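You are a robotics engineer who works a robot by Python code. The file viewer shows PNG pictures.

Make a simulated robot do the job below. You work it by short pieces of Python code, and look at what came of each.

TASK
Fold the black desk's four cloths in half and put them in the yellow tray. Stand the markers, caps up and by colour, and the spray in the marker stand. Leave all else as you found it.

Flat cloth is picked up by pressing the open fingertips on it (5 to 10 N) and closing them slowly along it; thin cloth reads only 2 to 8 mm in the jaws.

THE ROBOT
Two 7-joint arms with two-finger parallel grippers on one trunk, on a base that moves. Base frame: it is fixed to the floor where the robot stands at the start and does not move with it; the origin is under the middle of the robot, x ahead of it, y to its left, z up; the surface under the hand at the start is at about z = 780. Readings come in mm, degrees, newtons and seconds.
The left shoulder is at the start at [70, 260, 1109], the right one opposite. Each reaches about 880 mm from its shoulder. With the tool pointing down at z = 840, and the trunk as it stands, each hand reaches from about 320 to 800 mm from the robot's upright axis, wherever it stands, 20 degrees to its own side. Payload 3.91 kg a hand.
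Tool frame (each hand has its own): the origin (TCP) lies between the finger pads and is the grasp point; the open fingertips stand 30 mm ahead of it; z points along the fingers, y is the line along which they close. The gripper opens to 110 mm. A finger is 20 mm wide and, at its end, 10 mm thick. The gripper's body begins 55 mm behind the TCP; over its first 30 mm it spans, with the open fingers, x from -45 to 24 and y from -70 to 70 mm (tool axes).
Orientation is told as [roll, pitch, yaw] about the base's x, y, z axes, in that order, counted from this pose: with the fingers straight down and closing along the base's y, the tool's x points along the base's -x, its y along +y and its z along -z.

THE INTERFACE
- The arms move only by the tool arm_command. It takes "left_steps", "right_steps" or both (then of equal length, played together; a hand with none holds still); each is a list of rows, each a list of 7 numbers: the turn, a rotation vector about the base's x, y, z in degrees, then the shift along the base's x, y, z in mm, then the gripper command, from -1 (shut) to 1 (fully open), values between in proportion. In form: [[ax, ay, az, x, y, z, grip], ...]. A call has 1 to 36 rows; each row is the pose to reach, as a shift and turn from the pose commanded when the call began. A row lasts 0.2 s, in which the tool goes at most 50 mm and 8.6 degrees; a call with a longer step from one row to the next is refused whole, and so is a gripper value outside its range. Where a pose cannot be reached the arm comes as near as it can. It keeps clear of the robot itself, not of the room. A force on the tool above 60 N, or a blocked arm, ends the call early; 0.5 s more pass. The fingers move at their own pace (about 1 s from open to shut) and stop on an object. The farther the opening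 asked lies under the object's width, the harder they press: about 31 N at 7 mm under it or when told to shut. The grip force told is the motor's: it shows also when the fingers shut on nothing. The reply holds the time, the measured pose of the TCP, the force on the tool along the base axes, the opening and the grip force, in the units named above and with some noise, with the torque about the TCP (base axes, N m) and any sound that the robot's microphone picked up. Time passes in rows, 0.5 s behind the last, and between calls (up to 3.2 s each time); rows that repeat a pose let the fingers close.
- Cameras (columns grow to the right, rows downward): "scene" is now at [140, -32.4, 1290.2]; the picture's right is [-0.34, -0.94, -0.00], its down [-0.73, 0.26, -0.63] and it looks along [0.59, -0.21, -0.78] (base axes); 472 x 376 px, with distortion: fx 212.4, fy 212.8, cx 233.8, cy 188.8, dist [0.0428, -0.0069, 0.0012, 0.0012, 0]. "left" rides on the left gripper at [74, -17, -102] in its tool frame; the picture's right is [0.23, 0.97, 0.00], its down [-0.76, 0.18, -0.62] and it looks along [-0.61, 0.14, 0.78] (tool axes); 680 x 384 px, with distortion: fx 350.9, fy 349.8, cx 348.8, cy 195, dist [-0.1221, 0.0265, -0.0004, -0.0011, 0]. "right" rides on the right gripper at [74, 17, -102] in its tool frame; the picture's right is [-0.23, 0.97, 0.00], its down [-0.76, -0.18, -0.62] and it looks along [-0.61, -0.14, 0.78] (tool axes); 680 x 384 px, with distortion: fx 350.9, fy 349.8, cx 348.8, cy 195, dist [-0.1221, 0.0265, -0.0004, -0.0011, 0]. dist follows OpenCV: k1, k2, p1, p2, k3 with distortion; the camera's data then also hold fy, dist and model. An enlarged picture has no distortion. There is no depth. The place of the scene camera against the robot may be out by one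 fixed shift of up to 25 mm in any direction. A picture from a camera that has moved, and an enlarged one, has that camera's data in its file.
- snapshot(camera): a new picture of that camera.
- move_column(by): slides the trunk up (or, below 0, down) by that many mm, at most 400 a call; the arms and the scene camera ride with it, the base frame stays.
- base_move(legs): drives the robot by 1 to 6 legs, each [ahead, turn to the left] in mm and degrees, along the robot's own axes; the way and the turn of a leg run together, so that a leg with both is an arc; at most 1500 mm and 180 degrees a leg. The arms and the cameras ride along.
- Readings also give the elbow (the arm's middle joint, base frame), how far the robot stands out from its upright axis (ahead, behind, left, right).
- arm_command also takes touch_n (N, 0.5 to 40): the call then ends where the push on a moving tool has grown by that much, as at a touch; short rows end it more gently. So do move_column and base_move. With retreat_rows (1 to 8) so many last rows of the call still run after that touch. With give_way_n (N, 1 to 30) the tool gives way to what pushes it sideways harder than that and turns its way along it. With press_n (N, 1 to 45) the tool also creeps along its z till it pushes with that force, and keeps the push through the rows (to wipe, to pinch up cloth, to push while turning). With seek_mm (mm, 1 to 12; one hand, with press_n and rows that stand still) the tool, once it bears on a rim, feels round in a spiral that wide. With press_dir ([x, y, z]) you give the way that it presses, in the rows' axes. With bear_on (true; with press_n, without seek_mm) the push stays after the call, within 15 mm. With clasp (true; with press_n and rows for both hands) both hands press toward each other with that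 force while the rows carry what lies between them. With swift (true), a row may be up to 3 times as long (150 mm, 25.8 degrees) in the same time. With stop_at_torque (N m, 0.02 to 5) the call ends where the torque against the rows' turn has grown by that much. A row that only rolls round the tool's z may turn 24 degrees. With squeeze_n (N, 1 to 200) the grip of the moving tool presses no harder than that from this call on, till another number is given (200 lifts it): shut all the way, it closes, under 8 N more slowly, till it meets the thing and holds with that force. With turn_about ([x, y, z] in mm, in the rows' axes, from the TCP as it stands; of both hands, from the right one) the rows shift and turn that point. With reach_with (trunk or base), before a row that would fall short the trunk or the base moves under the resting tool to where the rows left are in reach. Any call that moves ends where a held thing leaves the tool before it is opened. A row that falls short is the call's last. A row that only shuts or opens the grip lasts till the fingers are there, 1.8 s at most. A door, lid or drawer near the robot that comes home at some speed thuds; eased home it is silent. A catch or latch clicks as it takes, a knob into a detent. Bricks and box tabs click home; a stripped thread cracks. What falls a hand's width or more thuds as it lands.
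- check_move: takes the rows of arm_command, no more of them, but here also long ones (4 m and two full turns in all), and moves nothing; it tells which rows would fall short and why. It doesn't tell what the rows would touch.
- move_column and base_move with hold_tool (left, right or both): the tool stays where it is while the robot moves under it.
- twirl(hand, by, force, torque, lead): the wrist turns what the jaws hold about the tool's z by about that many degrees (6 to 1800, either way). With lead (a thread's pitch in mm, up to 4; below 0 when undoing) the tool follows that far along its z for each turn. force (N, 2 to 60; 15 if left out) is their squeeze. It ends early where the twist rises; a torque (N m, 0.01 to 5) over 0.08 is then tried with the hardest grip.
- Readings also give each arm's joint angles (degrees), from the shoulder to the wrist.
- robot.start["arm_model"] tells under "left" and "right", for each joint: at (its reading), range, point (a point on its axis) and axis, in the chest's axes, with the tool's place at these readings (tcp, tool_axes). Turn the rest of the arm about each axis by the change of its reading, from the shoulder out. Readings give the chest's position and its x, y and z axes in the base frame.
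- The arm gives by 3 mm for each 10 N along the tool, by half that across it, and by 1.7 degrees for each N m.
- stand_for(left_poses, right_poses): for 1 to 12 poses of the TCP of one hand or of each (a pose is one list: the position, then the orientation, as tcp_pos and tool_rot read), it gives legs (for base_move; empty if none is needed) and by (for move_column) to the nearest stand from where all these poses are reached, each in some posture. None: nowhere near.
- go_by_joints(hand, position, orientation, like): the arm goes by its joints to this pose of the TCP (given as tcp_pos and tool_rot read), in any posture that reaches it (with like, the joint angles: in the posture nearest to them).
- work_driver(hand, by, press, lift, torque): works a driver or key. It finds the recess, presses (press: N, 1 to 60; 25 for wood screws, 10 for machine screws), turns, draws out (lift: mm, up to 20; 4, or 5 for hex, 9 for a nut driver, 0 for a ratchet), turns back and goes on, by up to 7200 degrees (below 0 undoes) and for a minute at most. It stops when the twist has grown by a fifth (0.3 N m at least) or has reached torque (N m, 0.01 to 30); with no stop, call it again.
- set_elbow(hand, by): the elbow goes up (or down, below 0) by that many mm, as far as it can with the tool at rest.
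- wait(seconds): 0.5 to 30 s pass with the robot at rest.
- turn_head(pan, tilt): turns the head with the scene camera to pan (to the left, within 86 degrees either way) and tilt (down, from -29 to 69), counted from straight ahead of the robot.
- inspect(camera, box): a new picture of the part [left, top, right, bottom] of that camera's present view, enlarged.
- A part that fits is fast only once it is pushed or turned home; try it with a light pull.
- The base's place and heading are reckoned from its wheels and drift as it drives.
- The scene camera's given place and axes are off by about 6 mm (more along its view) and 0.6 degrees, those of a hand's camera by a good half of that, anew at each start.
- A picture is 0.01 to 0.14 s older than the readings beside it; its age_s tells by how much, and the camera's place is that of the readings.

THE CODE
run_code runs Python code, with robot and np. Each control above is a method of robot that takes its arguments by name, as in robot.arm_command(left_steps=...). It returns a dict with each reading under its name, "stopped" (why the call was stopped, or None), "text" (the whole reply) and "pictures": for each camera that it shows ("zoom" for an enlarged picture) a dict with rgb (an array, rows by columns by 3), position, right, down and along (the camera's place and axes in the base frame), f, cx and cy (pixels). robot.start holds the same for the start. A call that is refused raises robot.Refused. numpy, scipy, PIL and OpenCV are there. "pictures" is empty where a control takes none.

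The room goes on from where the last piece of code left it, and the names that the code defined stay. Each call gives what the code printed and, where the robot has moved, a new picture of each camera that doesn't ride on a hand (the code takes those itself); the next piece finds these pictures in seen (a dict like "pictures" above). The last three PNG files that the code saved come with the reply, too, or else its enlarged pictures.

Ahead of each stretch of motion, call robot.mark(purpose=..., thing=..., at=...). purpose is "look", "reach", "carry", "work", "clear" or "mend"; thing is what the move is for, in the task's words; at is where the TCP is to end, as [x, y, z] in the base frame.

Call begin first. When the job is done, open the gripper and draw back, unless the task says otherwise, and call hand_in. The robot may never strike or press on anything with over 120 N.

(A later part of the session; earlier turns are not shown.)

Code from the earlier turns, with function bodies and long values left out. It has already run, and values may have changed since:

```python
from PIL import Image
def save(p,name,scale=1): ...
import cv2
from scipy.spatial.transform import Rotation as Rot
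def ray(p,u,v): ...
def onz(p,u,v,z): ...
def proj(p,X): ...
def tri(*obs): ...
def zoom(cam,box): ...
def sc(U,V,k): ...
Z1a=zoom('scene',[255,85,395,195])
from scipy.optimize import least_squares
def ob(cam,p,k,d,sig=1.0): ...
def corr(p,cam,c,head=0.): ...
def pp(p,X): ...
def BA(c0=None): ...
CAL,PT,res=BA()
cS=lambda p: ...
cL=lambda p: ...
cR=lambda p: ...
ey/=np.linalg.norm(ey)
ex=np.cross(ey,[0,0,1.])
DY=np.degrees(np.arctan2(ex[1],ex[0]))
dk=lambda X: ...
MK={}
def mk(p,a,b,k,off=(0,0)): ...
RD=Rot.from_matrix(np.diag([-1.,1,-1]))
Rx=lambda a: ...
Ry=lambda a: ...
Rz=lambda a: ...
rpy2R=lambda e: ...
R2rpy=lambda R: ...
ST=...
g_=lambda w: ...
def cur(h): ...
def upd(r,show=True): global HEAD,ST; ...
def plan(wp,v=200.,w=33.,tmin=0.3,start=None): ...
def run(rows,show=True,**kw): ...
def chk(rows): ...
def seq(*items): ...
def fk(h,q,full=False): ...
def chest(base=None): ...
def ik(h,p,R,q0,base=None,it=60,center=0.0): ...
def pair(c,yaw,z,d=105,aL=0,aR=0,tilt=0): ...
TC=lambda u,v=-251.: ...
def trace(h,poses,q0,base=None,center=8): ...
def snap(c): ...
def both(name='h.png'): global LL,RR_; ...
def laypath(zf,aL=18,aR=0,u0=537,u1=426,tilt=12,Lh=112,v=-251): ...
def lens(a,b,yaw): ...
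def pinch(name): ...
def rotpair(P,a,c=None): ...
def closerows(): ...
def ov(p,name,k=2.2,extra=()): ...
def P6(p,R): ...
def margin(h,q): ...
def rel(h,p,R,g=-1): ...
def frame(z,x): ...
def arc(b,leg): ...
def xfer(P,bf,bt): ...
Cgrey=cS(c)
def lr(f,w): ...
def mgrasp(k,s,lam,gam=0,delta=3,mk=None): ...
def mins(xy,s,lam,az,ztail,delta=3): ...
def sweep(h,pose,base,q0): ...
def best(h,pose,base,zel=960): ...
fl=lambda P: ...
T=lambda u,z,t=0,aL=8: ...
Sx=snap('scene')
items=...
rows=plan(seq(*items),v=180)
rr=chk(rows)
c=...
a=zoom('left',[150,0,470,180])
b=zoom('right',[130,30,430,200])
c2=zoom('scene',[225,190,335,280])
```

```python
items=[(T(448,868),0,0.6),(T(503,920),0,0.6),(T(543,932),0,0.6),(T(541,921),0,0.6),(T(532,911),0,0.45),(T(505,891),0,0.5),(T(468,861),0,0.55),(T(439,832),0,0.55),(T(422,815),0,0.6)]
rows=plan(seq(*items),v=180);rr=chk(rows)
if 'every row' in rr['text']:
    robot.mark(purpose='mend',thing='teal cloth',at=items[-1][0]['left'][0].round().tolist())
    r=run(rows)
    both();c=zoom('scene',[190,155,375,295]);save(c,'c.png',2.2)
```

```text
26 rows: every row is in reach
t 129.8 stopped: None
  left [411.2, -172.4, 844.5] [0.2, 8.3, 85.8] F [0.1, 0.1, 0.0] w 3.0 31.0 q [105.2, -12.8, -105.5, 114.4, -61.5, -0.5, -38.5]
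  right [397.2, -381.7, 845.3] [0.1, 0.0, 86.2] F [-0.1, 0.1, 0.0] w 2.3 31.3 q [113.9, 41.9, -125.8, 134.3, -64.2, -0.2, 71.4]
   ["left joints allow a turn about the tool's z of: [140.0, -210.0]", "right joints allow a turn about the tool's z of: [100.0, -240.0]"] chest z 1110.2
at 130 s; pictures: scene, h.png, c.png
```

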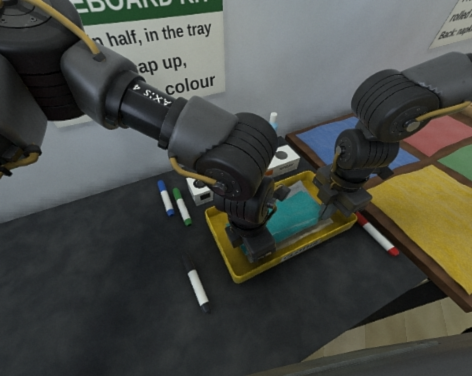

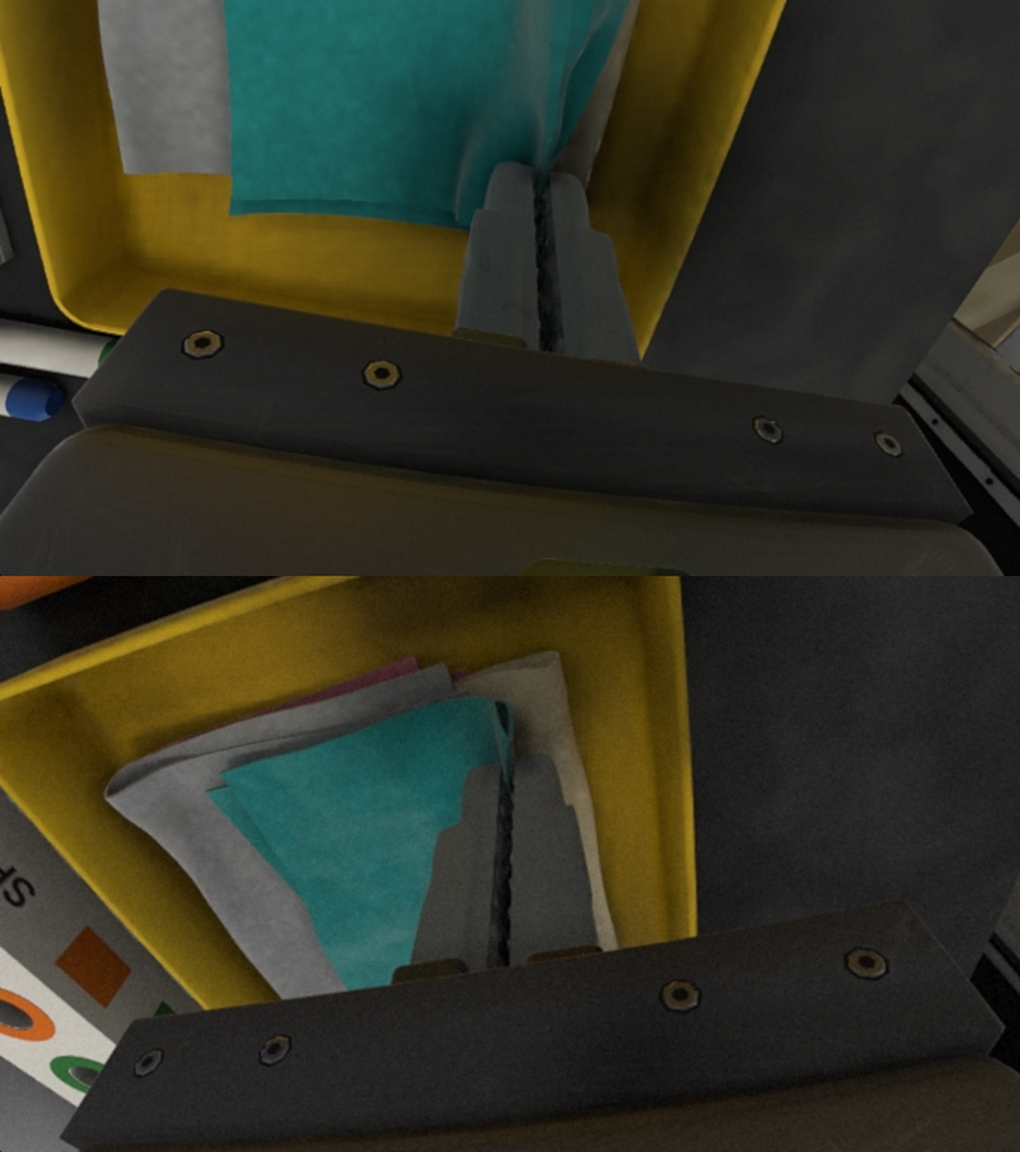

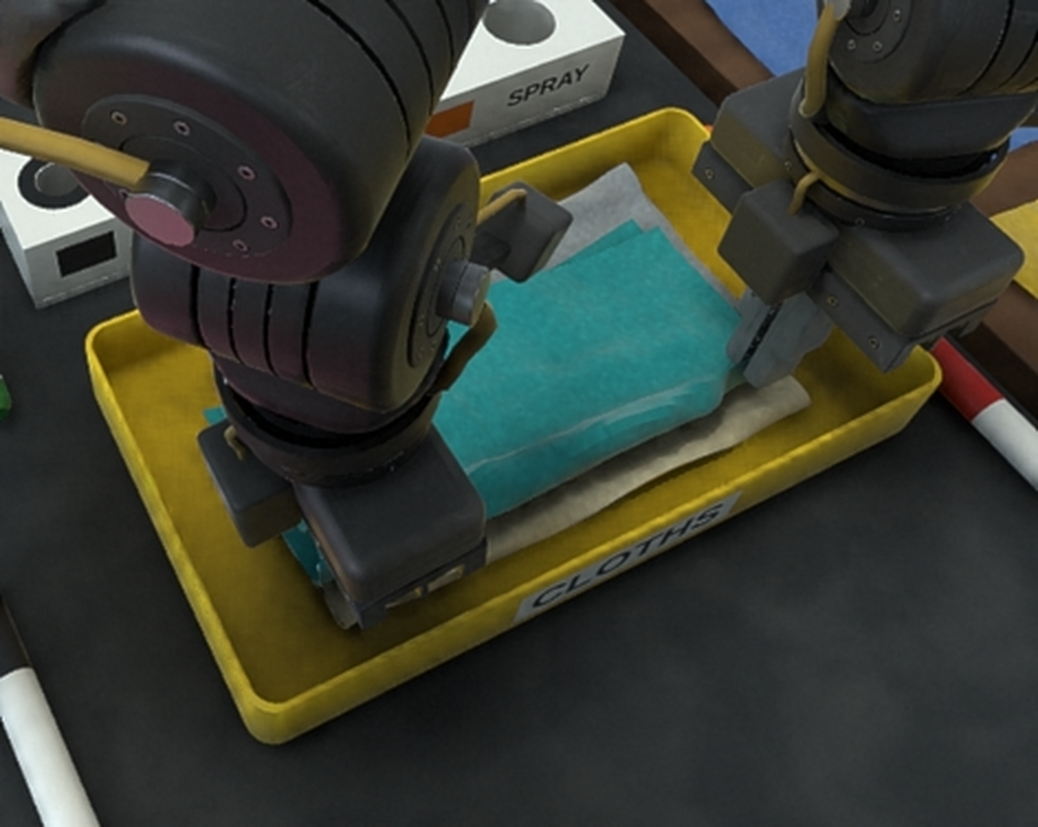

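```python
tp=np.array(robot.start['left_tcp_pos']);Rt=rpy2R(robot.start['left_tool_rot'])
p=cS(Z1a);im=np.array(Image.fromarray(Z1a['rgb']).resize((1416,1128),Image.LANCZOS))
lens_=np.array([74,-17,-102.]);cr=np.array([.23,.97,0]);cd=np.array([-.76,.18,-.62]);ca=np.array([-.61,.14,.78])
cs=[lens_+a*15*cr+b*15*cd-c_*ca for c_ in (2,32) for a,b in ((-1,-1),(1,-1),(1,1),(-1,1))]
uv=[tuple(((pp(p,tp+Rt.apply(x))+.5)*3).astype(int)) for x in cs]
for i in range(4):
    for a,b in ((i,(i+1)%4),(4+i,4+(i+1)%4),(i,i+4)): cv2.line(im,uv[a],uv[b],(255,255,0),1)
Image.fromarray(im[0:500,700:1416]).save('a.png');print(np.array(cs).round(0))
# wrist housings in the present scene picture
Sx=snap('scene');p=cS(Sx);im=np.array(Image.fromarray(Sx['rgb']).resize((1416,1128),Image.LANCZOS));cp,cm=chest()
for h in ('left','right'):
    P_,R_,pts,axs=fk(h,ST[h+'_joint angles'],True)
    print(h,cp+cm@P_-cur(h)[0])
    for j,rad in ((4,70),(5,55),(6,45)):
        X=cp+cm@pts[j];o=X-p['position'];n1=np.cross(o,[0,0,1.]);n1/=np.linalg.norm(n1);n2=np.cross(o,n1);n2/=np.linalg.norm(n2)
        pl=np.array([(pp(p,X+rad*(np.cos(t)*n1+np.sin(t)*n2))+.5)*3 for t in np.linspace(0,6.283,40)]).astype(np.int32);cv2.polylines(im,[pl],True,(255,0,0),1)
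Image.fromarray(im[150:900,400:1416]).save('b.png')
```

```text
[[  83.  -35.  -94.]
 [  90.   -5.  -94.]
 [  67.   -0. -113.]
 [  60.  -29. -113.]
 [ 101.  -39. -118.]
 [ 108.  -10. -118.]
 [  86.   -4. -136.]
 [  79.  -33. -136.]]
left [-0.2 -0.3  0.3]
right [-0.1 -0.1  0.4]
at 130 s; pictures: a.png, b.png
```

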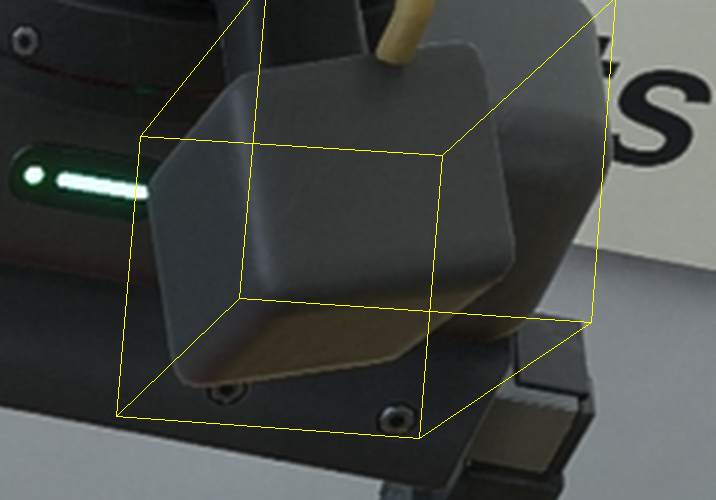

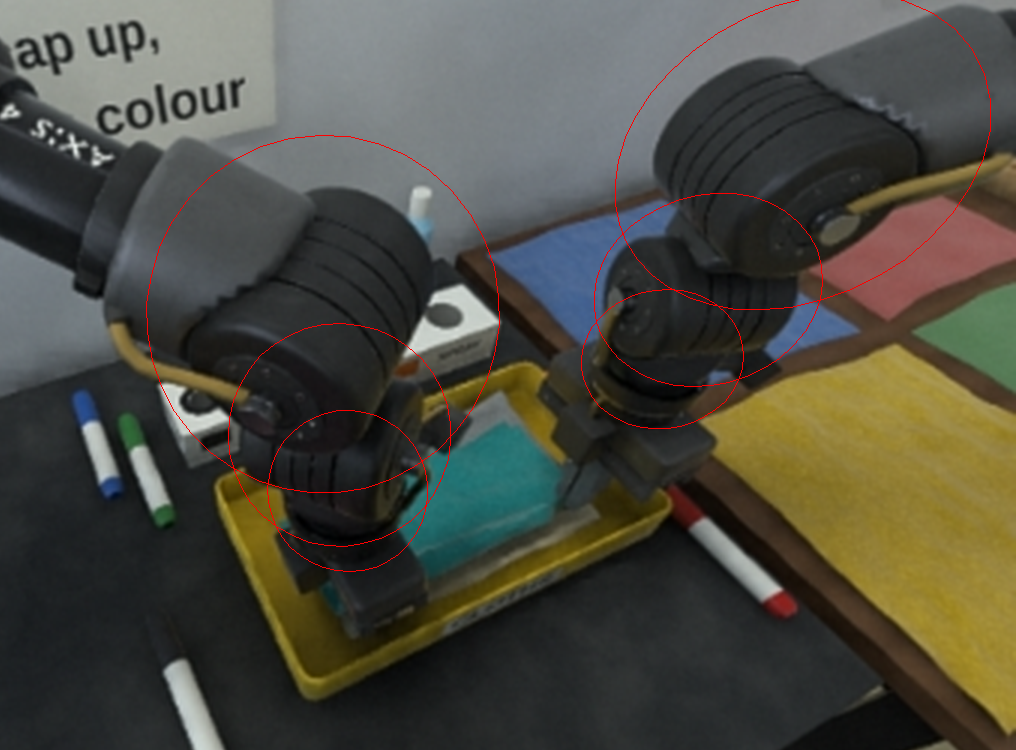

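```python
items=[(T(416,816),22,0.9),(T(408,822),22,0.5),(T(408,845),24,0.45),(pair(TC(430,-245),DY+6,895,d=125,aL=6),26,0.6)]
rows=plan(seq(*items));rr=chk(rows)
if 'every row' in rr['text']:
    robot.mark(purpose='clear',thing='teal cloth',at=items[-1][0]['left'][0].round().tolist())
    r=run(rows)
    both();c=zoom('scene',[190,155,375,295]);save(c,'c.png',2.2)
```

```text
13 rows: every row is in reach
t 133.0 stopped: None
  left [407.8, -146.4, 924.9] [0.0, 5.9, 91.9] F [0.1, -0.2, 0.2] w 24.2 0.1 q [114.3, -8.9, -96.1, 120.7, -66.2, 10.3, -27.1]
  right [416.5, -399.6, 924.4] [0.2, 0.2, 92.1] F [-0.1, -0.1, -0.2] w 24.4 0.0 q [125.2, 43.3, -123.2, 130.6, -68.4, 14.1, 61.3]
   ["left joints allow a turn about the tool's z of: [140.0, -200.0]", "right joints allow a turn about the tool's z of: [110.0, -230.0]"] chest z 1111.2
at 133 s; pictures: scene, h.png, c.png
```

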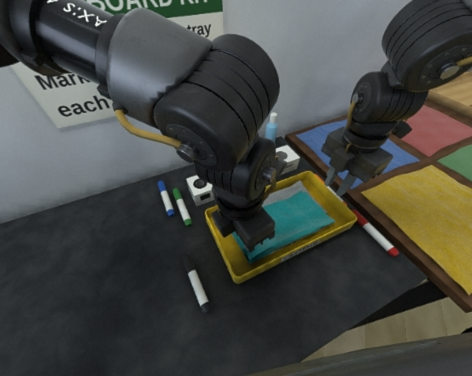

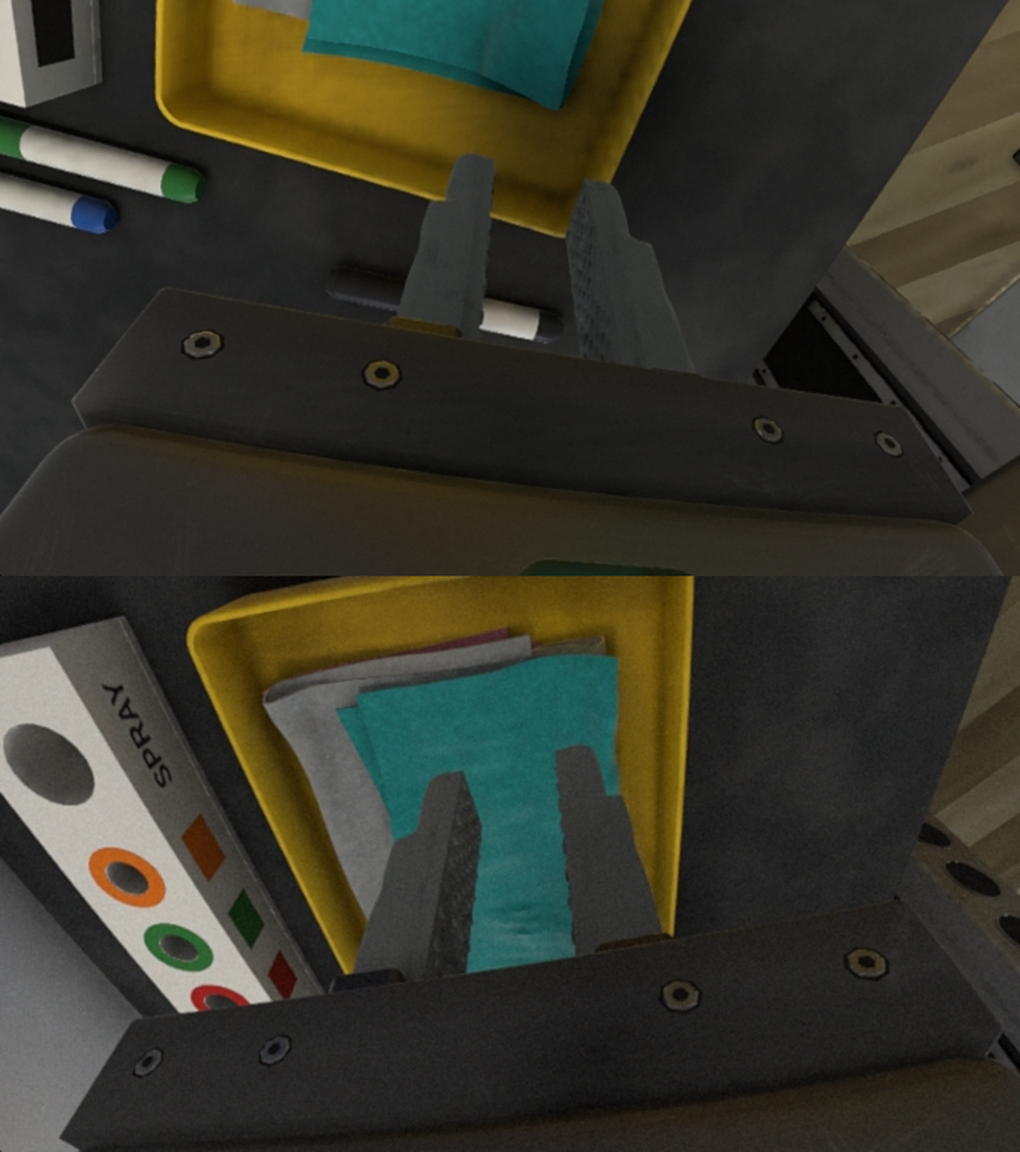

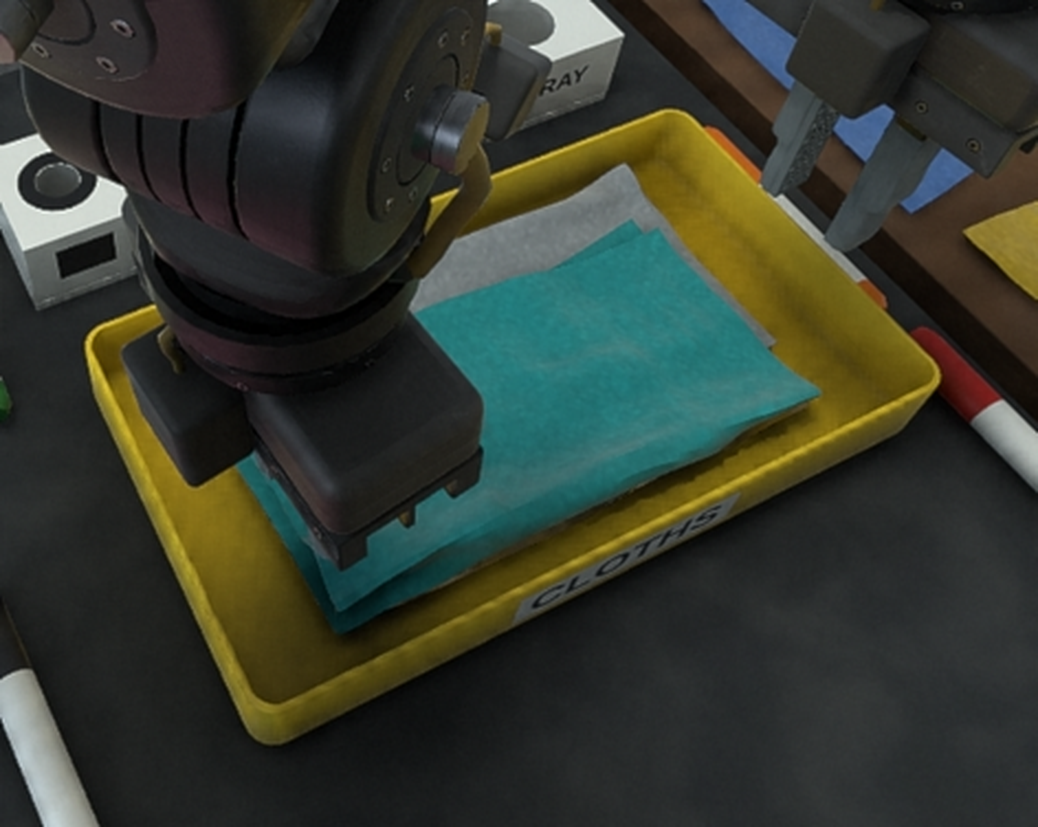

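```python
def box(lo,hi,n=4): return np.array(np.meshgrid(*[np.linspace(a,b,n) for a,b in zip(lo,hi)])).reshape(3,-1).T
def handpts(h,w):
    sg=-1 if h=='left' else 1;o={}
    f=np.vstack([box([-10,w/2,2],[10,w/2+10,30]),box([-10,w/2,-55],[10,w/2+14.5,2],6)]);o['fingers']=np.vstack([f,f*[1,-1,1]])
    o['body']=np.vstack([box([-45,-70,-85],[24,70,-55],7),box([-45,-62,-115],[30,62,-85],5)])
    cb_=np.array([[74,-17,-102.]])+np.array([a*12.5*cr+b*12.5*cd-c_*ca for c_ in (2,14,27) for a in (-1,0,1) for b in (-1,0,1)])
    o['cam']=cb_*[1,-sg,1];return o
OBST={'wall':([800,-2000,0],[900,2000,2000]),'desk':([210,-1500,700],[790,580,780]),'tray':([378,-423,780],[567,-80,820]),'stack':([392,-385,780],[550,-120,826]),'stand':([616.6,-423,780],[686.5,-73,829]),'spray':([729,-414,780],[765,-378,915])}
DM=np.array([ex,ey,[0,0,1.]])
def sdist(X,b):
    X=np.atleast_2d(X)@DM.T;lo,hi=np.array(b[0],float),np.array(b[1],float);d=np.maximum(lo-X,X-hi)
    return np.linalg.norm(np.maximum(d,0),axis=1)+np.minimum(d.max(1),0)
def clear(h,rows,held=None,q0=None,start=None,lim=25):
    p0,R0=cur(h) if start is None else start;q=np.array(ST[h+'_joint angles'] if q0 is None else q0);cp,cm=chest();res={};elz=[]
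    for i,r_ in enumerate(rows[h+'_steps']):
        p=p0+r_[3:6];R=Rot.from_rotvec(np.radians(r_[:3]))*R0;w=max((r_[6]+1)*55,18 if held is not None else 0)
        q,e,el=ik(h,p,R,q,it=12);elz.append(el[2]);pts=cp+fk(h,q,True)[2]@cm.T
        parts={k:(p+R.apply(v),0) for k,v in handpts(h,w).items()}
        parts.update(j7=(p+R.apply([0,0,-135]),40),j6=(p+R.apply([0,0,-190]),50),j5=(pts[4],58),elbow=(pts[3],85),fore=(np.linspace(pts[3],pts[4],5),50))
        if held is not None: parts['held']=(p+R.apply(held[0]),held[1])
        for k,(X,rad) in parts.items():
            for n,b in OBST.items():
                d=sdist(X,b).min()-rad
                if d<res.get((k,n),(lim,0))[0]: res[(k,n)]=(round(float(d),1),i+1)
    print('  clear',h,res,'q',q.round(0),'err',round(e,1),'elbow z min',round(min(elz)));return q
up=lambda P,d:(P[0]+np.array([0,0,d]),P[1])
PG=fl(mgrasp('green',92,12,delta=5));PRd=mgrasp('red',98,32,delta=2.5)
wp={'left':[((cur('left')[0]+PG[0])/2*[1,1,0]+[0,0,915],Rz(45)*cur('left')[1],24),(up(PG,45)[0],PG[1],24)],
    'right':[((cur('right')[0]+PRd[0])/2*[1,1,0]+[0,-15,920],Rz(45)*Ry(16)*RD,26),(up(PRd,60)[0],PRd[1],26)]}
rows=plan(wp);rr=chk(rows);clear('left',rows);clear('right',rows)
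```

```text
16 rows: every row is in reach
  clear left {('fingers', 'stand'): (13.2, 14), ('cam', 'wall'): (17.8, 16)} q [ 102.    8. -111.   80.  -73.   27.   -2.] err 0.1 elbow z min 1178
  clear right {('fingers', 'tray'): (23.2, 16)} q [ 115.   40. -135.  108.  -82.   33.  131.] err 0.0 elbow z min 1220
at 133 s; pictures: scene
```

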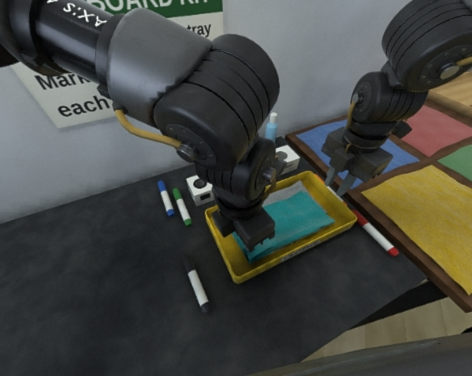

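```python
robot.mark(purpose='reach',thing='green marker',at=PG[0].round().tolist())
r=run(rows);both();c=zoom('scene',[150,150,330,295]);save(c,'c.png',2.5)
```

```text
t 136.7 stopped: None
  left [654.1, -79.2, 858.2] [-0.3, -12.0, 176.4] F [-0.1, 0.1, 0.4] w 24.2 0.2 q [103.6, 7.3, -114.4, 81.2, -70.0, 28.7, -0.6]
  right [356.7, -480.0, 871.9] [-0.2, 32.0, -5.5] F [0.0, -0.1, -0.2] w 24.4 0.0 q [116.9, 39.1, -138.3, 108.9, -79.0, 33.4, 131.2]
   ["left joints allow a turn about the tool's z of: [190.0, -170.0]", "right joints allow a turn about the tool's z of: [40.0, -300.0]"] chest z 1110.4
at 137 s; pictures: scene, h.png, c.png
```

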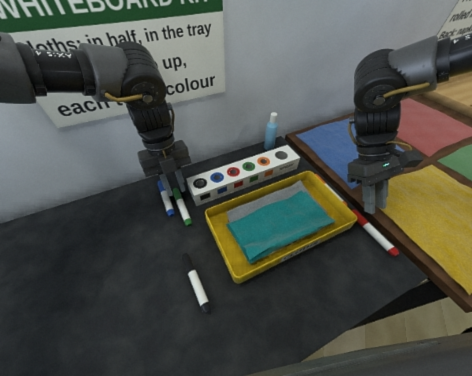

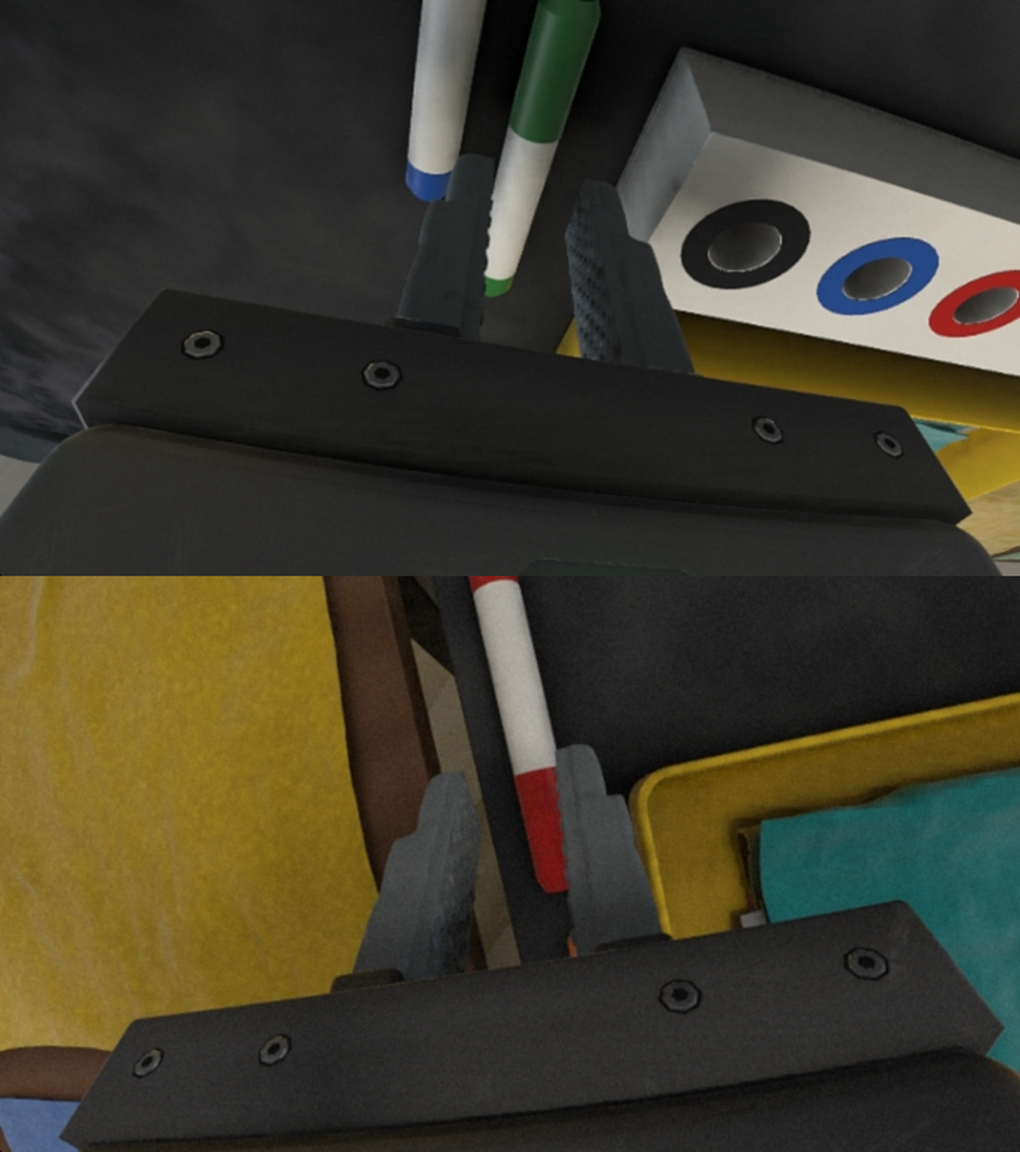

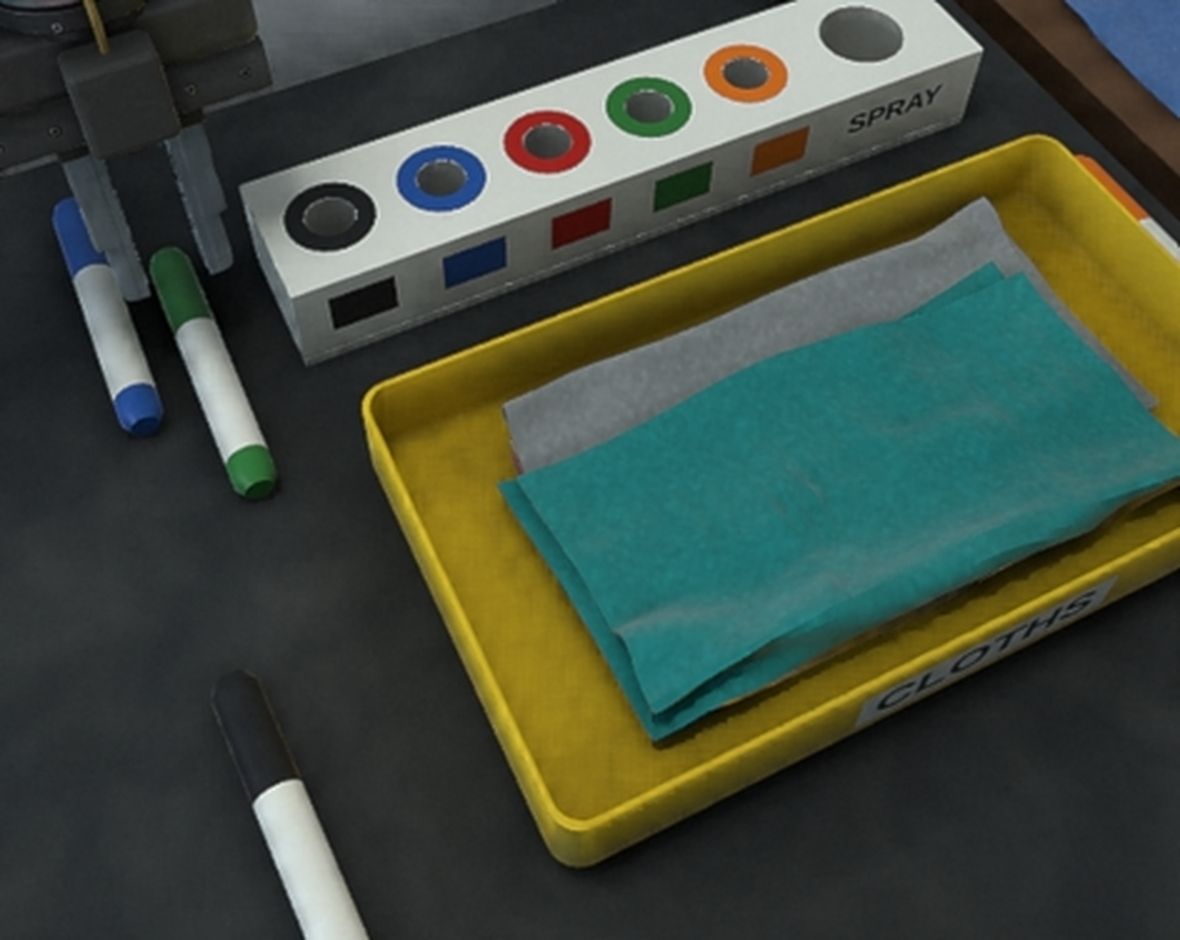

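```python
from scipy.ndimage import map_coordinates, gaussian_filter
def samp(p,X):
    uv=np.array([pp(p,x) for x in X]);im=p['rgb'].astype(float)
    ok=(uv[:,0]>1)&(uv[:,0]<im.shape[1]-2)&(uv[:,1]>1)&(uv[:,1]<im.shape[0]-2)
    return np.stack([map_coordinates(im[...,k],[uv[:,1],uv[:,0]],order=1) for k in range(3)],1),ok
def ringfit(p,X0,rad=20.5,span=5.5):
    X0=np.array(X0,float)
    for it in range(2):
        E=[]
        for t in np.linspace(0,2*np.pi,48,endpoint=False):
            rs=np.arange(rad-span,rad+span,0.25);d=np.array([np.cos(t),np.sin(t),0]);v,ok=samp(p,X0+rs[:,None]*d)
            if not ok.all(): continue
            s_=gaussian_filter(v.min(1),1.2);g=np.gradient(s_);i=g.argmax()
            if s_[-1]-s_[0]<35 or i<2 or i>len(g)-3: continue
            mid=(s_[max(0,i-8)]+s_[min(len(s_)-1,i+8)])/2;j=np.arange(max(0,i-8),min(len(s_),i+9));E.append(X0+np.interp(mid,np.maximum.accumulate(s_[j]),rs[j])*d)
        if len(E)<20: return None
        E=np.array(E);f=least_squares(lambda x:np.linalg.norm(E[:,:2]-x[:2],axis=1)-x[2],[*X0[:2],rad],loss='cauchy',f_scale=0.3);X0[:2]=f.x[:2]
    return X0,round(f.x[2],1),len(E),round(float(np.median(abs(f.fun))),2)
def axisfit(p,A,B,ss,span=15):
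    """centre line of a lying marker from its white barrel's outline"""
    a=(B-A)/np.linalg.norm(B-A);n=np.cross([0,0,1.],a);out=[]
    for s_ in ss:
        rs=np.arange(-span,span,0.2);v,ok=samp(p,A+a*s_+rs[:,None]*n)
        if not ok.all(): continue
        y=gaussian_filter(v.min(1),1);g=np.gradient(y);m=len(rs)//2
        i=g[:m-15].argmax();j=m+15+g[m+15:].argmin();out.append((s_,round((rs[i]+rs[j])/2,1),round(rs[j]-rs[i],1)))
    return [tuple(map(float,o)) for o in out]
ZL=zoom('left',[240,0,680,250]);ZR=zoom('right',[200,0,560,230]);ZSx=zoom('scene',[180,135,310,215])
for n in ['hK','hB','hR','hG','hO']:
    for nm,p in (('L',cL(ZL)),('S',cS(ZSx))):
        f=ringfit(p,PT[n]+([3,2,0] if nm=='S' else 0))
        if f: print(n,nm,f[0]-PT[n],f[1:])
print('green',axisfit(cL(ZL),*MK['green'],[20,30,40,50,60,70,80,85]))
print('blue',axisfit(cL(ZL),*MK['blue'],[20,30,40,50,60,70,80]))
print('red',axisfit(cR(ZR),*MK['red'],[22,30,40,50,60,70,80,85]))
save(ZL,'a.png',2)
```

```text
hK L [-0.1  1.   0. ] (np.float64(20.1), 48, 0.07)
hK S [2.8 1.4 0. ] (np.float64(19.8), 48, 0.05)
hB L [0.  0.9 0. ] (np.float64(20.1), 48, 0.09)
hB S [3.  1.5 0. ] (np.float64(19.9), 48, 0.05)
hR L [0.4 0.5 0. ] (np.float64(20.3), 34, 0.06)
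hR S [3.2 1.5 0. ] (np.float64(19.8), 48, 0.05)
hG S [3.  1.5 0. ] (np.float64(19.9), 48, 0.05)
hO S [3.  1.5 0. ] (np.float64(19.9), 48, 0.08)
green [(20.0, -1.4, 12.8), (30.0, -0.8, 14.4), (40.0, -0.0, 15.6), (50.0, 0.6, 16.8), (60.0, 1.1, 17.8), (70.0, 1.3, 18.2), (80.0, 1.3, 18.2), (85.0, 1.3, 18.2)]
blue [(20.0, 1.1, 17.8), (30.0, 1.0, 18.0), (40.0, 1.0, 18.0), (50.0, 1.0, 18.0), (60.0, 1.0, 18.0), (70.0, 1.0, 18.0), (80.0, 1.0, 18.0)]
red [(22.0, -0.5, 18.2), (30.0, -0.3, 18.2), (40.0, -0.1, 18.2), (50.0, 0.2, 18.0), (60.0, 0.5, 18.2), (70.0, 0.7, 18.2), (80.0, 0.9, 18.2), (85.0, 0.5, 17.0)]
at 137 s; pictures: a.png
```

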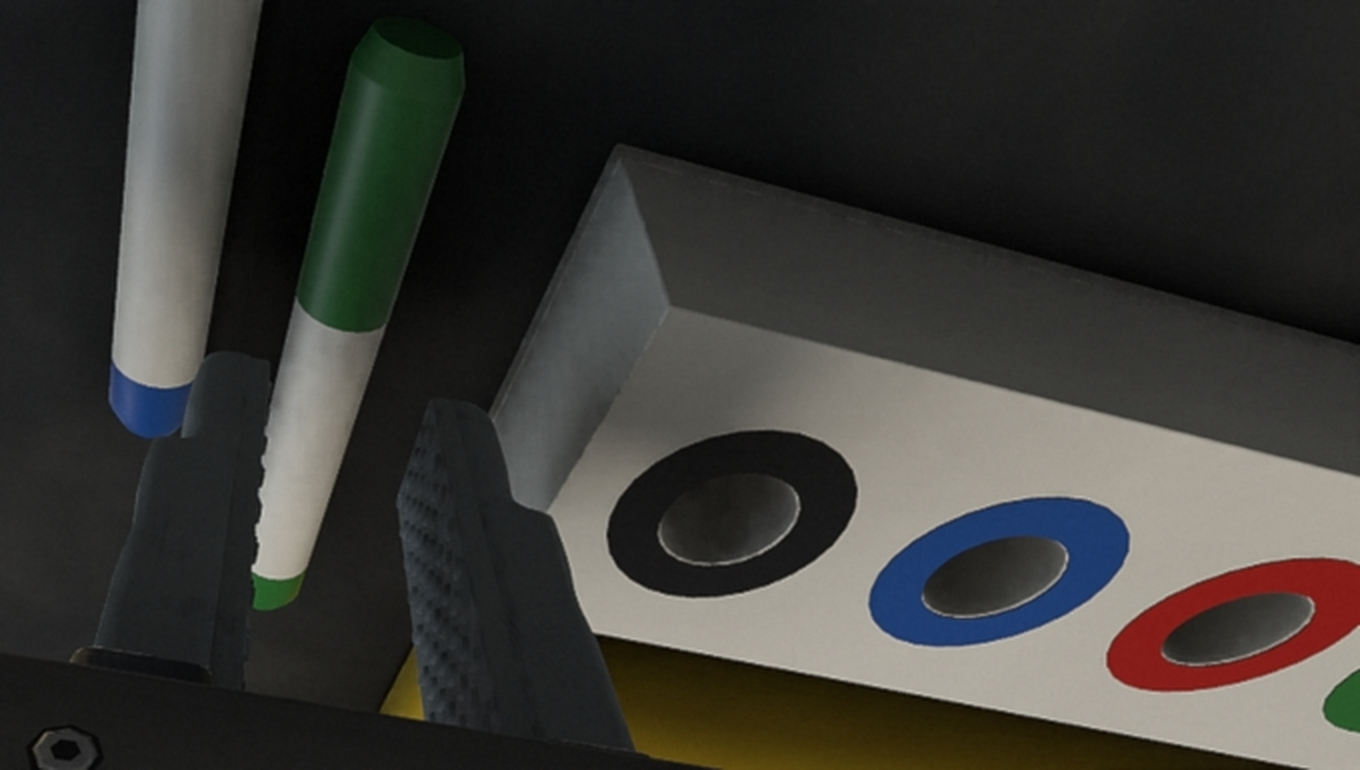

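```python
def shift(k,o0,o1):
    A,B=MK[k];a=(B-A)/np.linalg.norm(B-A);n=np.cross([0,0,1.],a);MK[k]=(A+n*o0,B+n*o1)
shift('green',1.1,1.1);shift('blue',0.9,0.9);shift('red',-0.9,2.1)
PG=fl(mgrasp('green',92,12,delta=5))
rows=plan({'left':[(up(PG,20)[0],PG[1],24,0.5),(PG[0],PG[1],24,0.8)]})
r=run(rows,touch_n=6)
def grip(h,w=0,n=2,**kw): return run({h+'_steps':[[0,0,0,0,0,0,g_(w)]]*n},**kw)
if r['stopped'] is None: grip('left')
both()
```

```text
t 139.0 stopped: None
  left [652.8, -79.0, 813.7] [-0.2, -12.0, 176.4] F [-0.1, 0.2, 0.1] w 24.2 0.0 q [99.0, 6.8, -115.8, 79.8, -67.6, 25.0, -1.1]
  right [356.6, -479.9, 872.1] [-0.2, 31.9, -5.4] F [0.0, -0.2, -0.2] w 24.4 0.1 q [116.9, 39.1, -138.3, 108.9, -79.0, 33.4, 131.2]
   ["left joints allow a turn about the tool's z of: [190.0, -180.0]"] chest z 1110.4
t 140.0 stopped: None
  left [653.1, -78.9, 813.5] [0.3, -12.2, 176.3] F [0.1, 0.0, 0.3] w 16.6 31.0 q [98.8, 7.2, -115.6, 79.8, -67.3, 25.0, -1.3]
  right [356.7, -479.8, 872.1] [-0.2, 31.9, -5.4] F [0.0, -0.1, -0.2] w 24.4 0.0 q [116.9, 39.1, -138.3, 108.9, -79.0, 33.4, 131.2]
   ["left joints allow a turn about the tool's z of: [190.0, -180.0]"] chest z 1110.4
at 140 s; pictures: scene, h.png
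```

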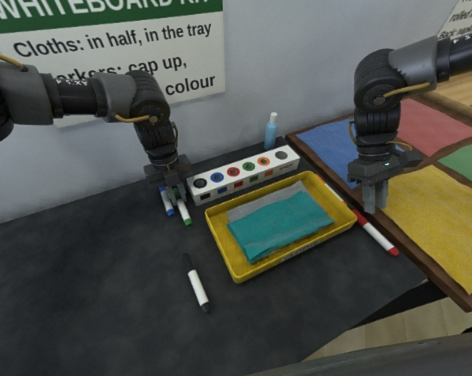

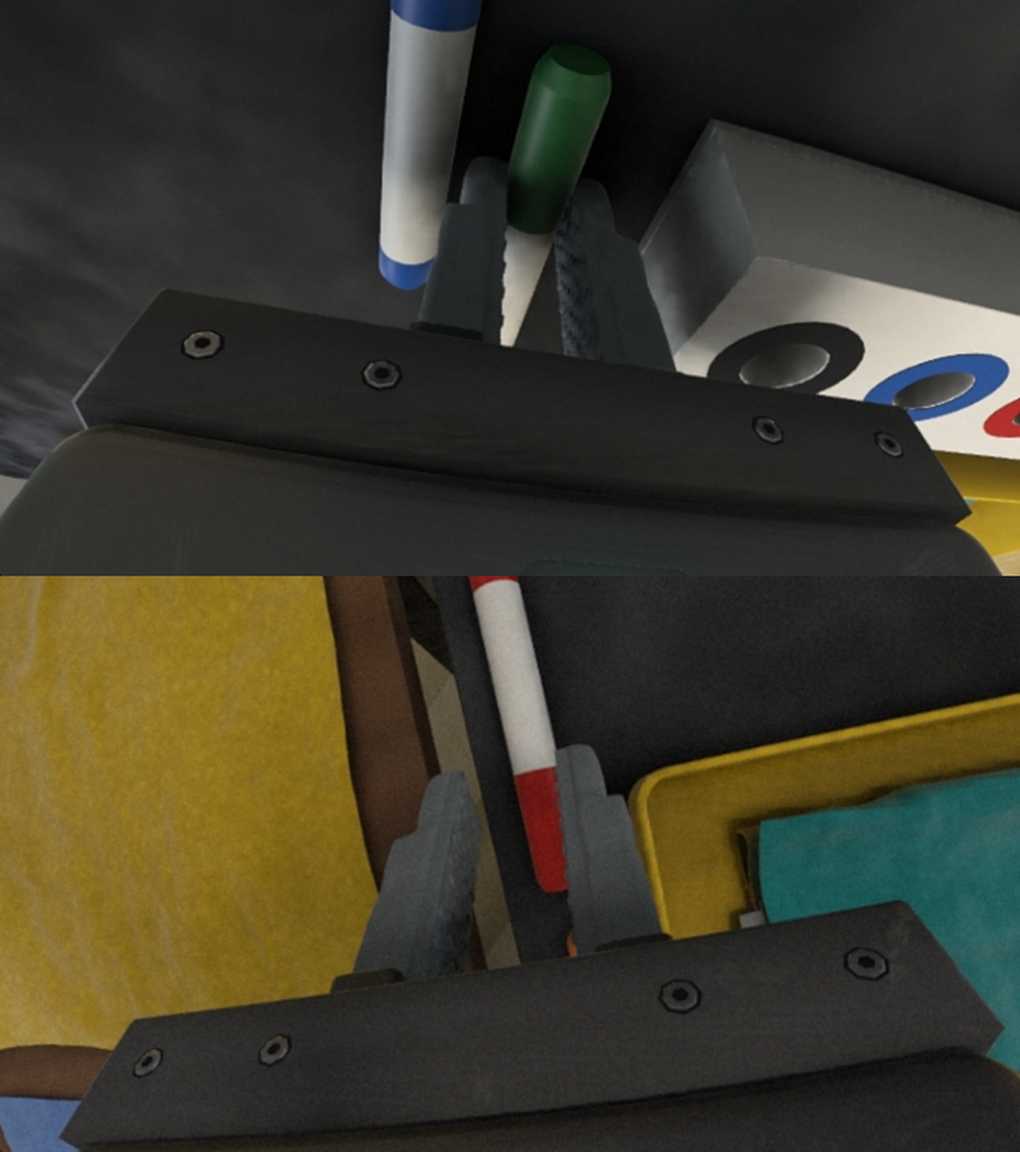

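```python
HOFF=np.array([0.3,0.4,0])
def inhand(h,k):
    p,R=cur(h);A,B=MK[k];a=R.inv().apply(A-p);b=R.inv().apply(B-p);a[1]=b[1]=0;return a,(b-a)/np.linalg.norm(b-a)
def mpose(IH,s,G,theta,az,flip):
    """tool pose with the marker's point s at G, raised by theta, heading az"""
    a,d=IH;dw=(Rz(az)*Ry(-theta)).apply([1,0,0]);yw=Rz(az).apply([0,-1 if flip else 1,0])
    R=Rot.from_matrix(np.array([dw,yw,np.cross(dw,yw)]).T@np.array([d,[0,1,0],np.cross(d,[0,1,0])]))
    return np.array(G,float)-R.apply(a+d*s),R
def heldpts(IH): return (IH[0]+np.linspace(6,129,8)[:,None]*IH[1],9)
IH=inhand('left','green');print(IH)
s_=92;G0=MK['green'][0]+(MK['green'][1]-MK['green'][0])/134.5*s_;Hh=PT['hG']+HOFF
for az in (-45,-55,-65):
    W=[mpose(IH,s_,G0+[-3,0,45],5,-4,1),mpose(IH,s_,G0+[-15,-25,115],38,-4+0.3*(az+4),1),mpose(IH,s_,[630,-215,945],72,-4+0.75*(az+4),1),mpose(IH,s_,Hh+[0,5,s_+22],89,az,1),mpose(IH,s_,Hh+[0,0,s_+8],90,az,1)]
    rows=plan({'left':[(*w,0) for w in W]},tmin=0.5)
    rows2=plan({'left':[(*w,0) for w in W+[mpose(IH,s_,Hh+[0,0,s_-40],90,az,1)]]},tmin=0.5)
    print(az);chk(rows2);clear('left',rows,heldpts(IH));clear('left',rows2)
```

```text
(array([-89.2,   0. ,  44.4]), array([ 1. ,  0. , -0.2]))
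-45
22 rows: every row is in reach
  clear left {('fingers', 'desk'): (15.7, 1), ('fingers', 'stand'): (15.8, 1), ('cam', 'wall'): (21.1, 1), ('held', 'desk'): (12.0, 1), ('held', 'stand'): (4.8, 20)} q [ 110.  -18. -128.  103.  -50.  -68.    6.] err 0.0 elbow z min 1166
  clear left {('fingers', 'desk'): (16.3, 1), ('fingers', 'stand'): (24.8, 1), ('cam', 'wall'): (21.3, 1), ('body', 'stand'): (24.0, 22)} q [ 105.  -21. -135.  100.  -44.  -71.    6.] err 0.0 elbow z min 1166
-55
23 rows: every row is in reach
  clear left {('fingers', 'desk'): (16.5, 1), ('fingers', 'stand'): (15.8, 1), ('cam', 'wall'): (21.4, 1), ('held', 'desk'): (12.6, 1), ('held', 'stand'): (4.8, 20)} q [ 110.   -9. -139.  107.    5.  -65.  -42.] err 0.1 elbow z min 1166
  clear left {('fingers', 'desk'): (16.1, 1), ('fingers', 'stand'): (24.8, 1), ('cam', 'wall'): (21.2, 1), ('body', 'stand'): (24.0, 23)} q [ 105.  -13. -147.  103.   16.  -67.  -46.] err 0.1 elbow z min 1166
-65
24 rows: every row is in reach
  clear left {('fingers', 'desk'): (16.5, 1), ('fingers', 'stand'): (15.8, 1), ('cam', 'wall'): (21.4, 1), ('held', 'desk'): (12.6, 1), ('held', 'stand'): (4.8, 21)} q [  93.    8. -122.  106.   19.  -49.  -84.] err 0.1 elbow z min 1115
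  clear left {('fingers', 'desk'): (16.1, 1), ('fingers', 'stand'): (24.8, 1), ('cam', 'wall'): (21.3, 1), ('body', 'stand'): (24.0, 24)} q [  88.    7. -127.  102.   28.  -48.  -90.] err 0.0 elbow z min 1076
at 140 s; pictures: scene
```

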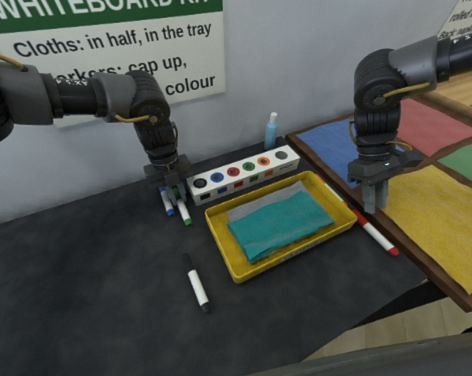

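```python
az=-65
robot.mark(purpose='carry',thing='green marker',at=mpose(IH,s_,Hh+[0,0,s_-40],90,az,1)[0].round().tolist())
r=run(rows);print(ST['left_elbow'])
def ovm(p,h,IH,hole,name,k=2.2,rad=11.1,mr=9,ml=135):
    im=np.array(Image.fromarray(p['rgb']).resize((int(p['rgb'].shape[1]*k),int(p['rgb'].shape[0]*k)),Image.LANCZOS))
    P_,R_=cur(h);a=P_+R_.apply(IH[0]);d=R_.apply(IH[1]);n1=np.cross(d,a-p['position']);n1/=np.linalg.norm(n1);n2=np.cross(d,n1)
    px=lambda X:np.array([(pp(p,x)+.5)*k-.5 for x in X]).round().astype(np.int32)
    ts=np.linspace(0,6.283,40)[:,None]
    for sg in (-1,1): cv2.polylines(im,[px([a+sg*mr*n1+d*t for t in (6,ml-6)])],False,(255,0,255),1)
    for t in (0,ml): cv2.polylines(im,[px(a+d*t+6*(np.cos(ts)*n1+np.sin(ts)*n2))],True,(255,0,255),1)
    cv2.polylines(im,[px(hole+rad*np.c_[np.cos(ts),np.sin(ts),0*ts])],True,(0,255,255),1)
    Image.fromarray(im).save(name);print('foot - hole',a-hole,'axis',d.round(3)*100)
def zbox(cam,X,half):
    p=snap(cam);p={'scene':cS,'left':cL,'right':cR}[cam](p);u,v=pp(p,X);H_,W_=p['rgb'].shape[:2]
    hu,hv=half*W_/H_,half;u=np.clip(u,hu,W_-hu);v=np.clip(v,hv,H_-hv)
    return {'scene':cS,'left':cL,'right':cR}[cam](zoom(cam,[int(u-hu),int(v-hv),int(u+hu),int(v+hv)]))
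def sfix(p,names):
    """shift the scene picture so that the rings fall on their known places"""
    d=[f[0]-PT[n]-HOFF for n in names for f in [ringfit(p,PT[n]+[3,1.5,0])] if f and f[2]>40 and f[3]<0.2]
    q=dict(p);dd=np.mean(d,0) if d else np.array([2.7,1.1,0]);q['position']=p['position']-dd;print('scene shift',dd,len(d));return q
zs=sfix(zbox('scene',Hh+[0,0,50],38),['hR','hO','hB']);ovm(zs,'left',IH,Hh,'a.png',2.5)
zl=zbox('left',Hh+[0,0,90],150);ovm(zl,'left',IH,Hh,'b.png',1.7)
```

```text
t 144.7 stopped: None
  left [622.2, -280.9, 933.8] [-0.5, 78.2, 114.8] F [-0.3, -0.3, 0.1] w 16.6 31.2 q [91.6, 8.9, -120.5, 105.9, 19.0, -49.5, -86.1]
  right [356.0, -479.9, 872.7] [-0.2, 31.9, -5.4] F [-0.1, -0.3, -0.1] w 24.4 0.0 q [117.1, 39.2, -138.3, 109.1, -79.1, 33.4, 131.2]
   ["left joints allow a turn about the tool's z of: [110.0, -290.0]"] chest z 1109.8
[640.0, 148.0, 1105.0]
scene shift [2.5 1.1 0. ] 1
foot - hole [ 0.6 -0.5  8.6] axis [ -0.5   0.6 100. ]
foot - hole [ 0.6 -0.5  8.6] axis [ -0.5   0.6 100. ]
at 145 s; pictures: scene, a.png, b.png
```

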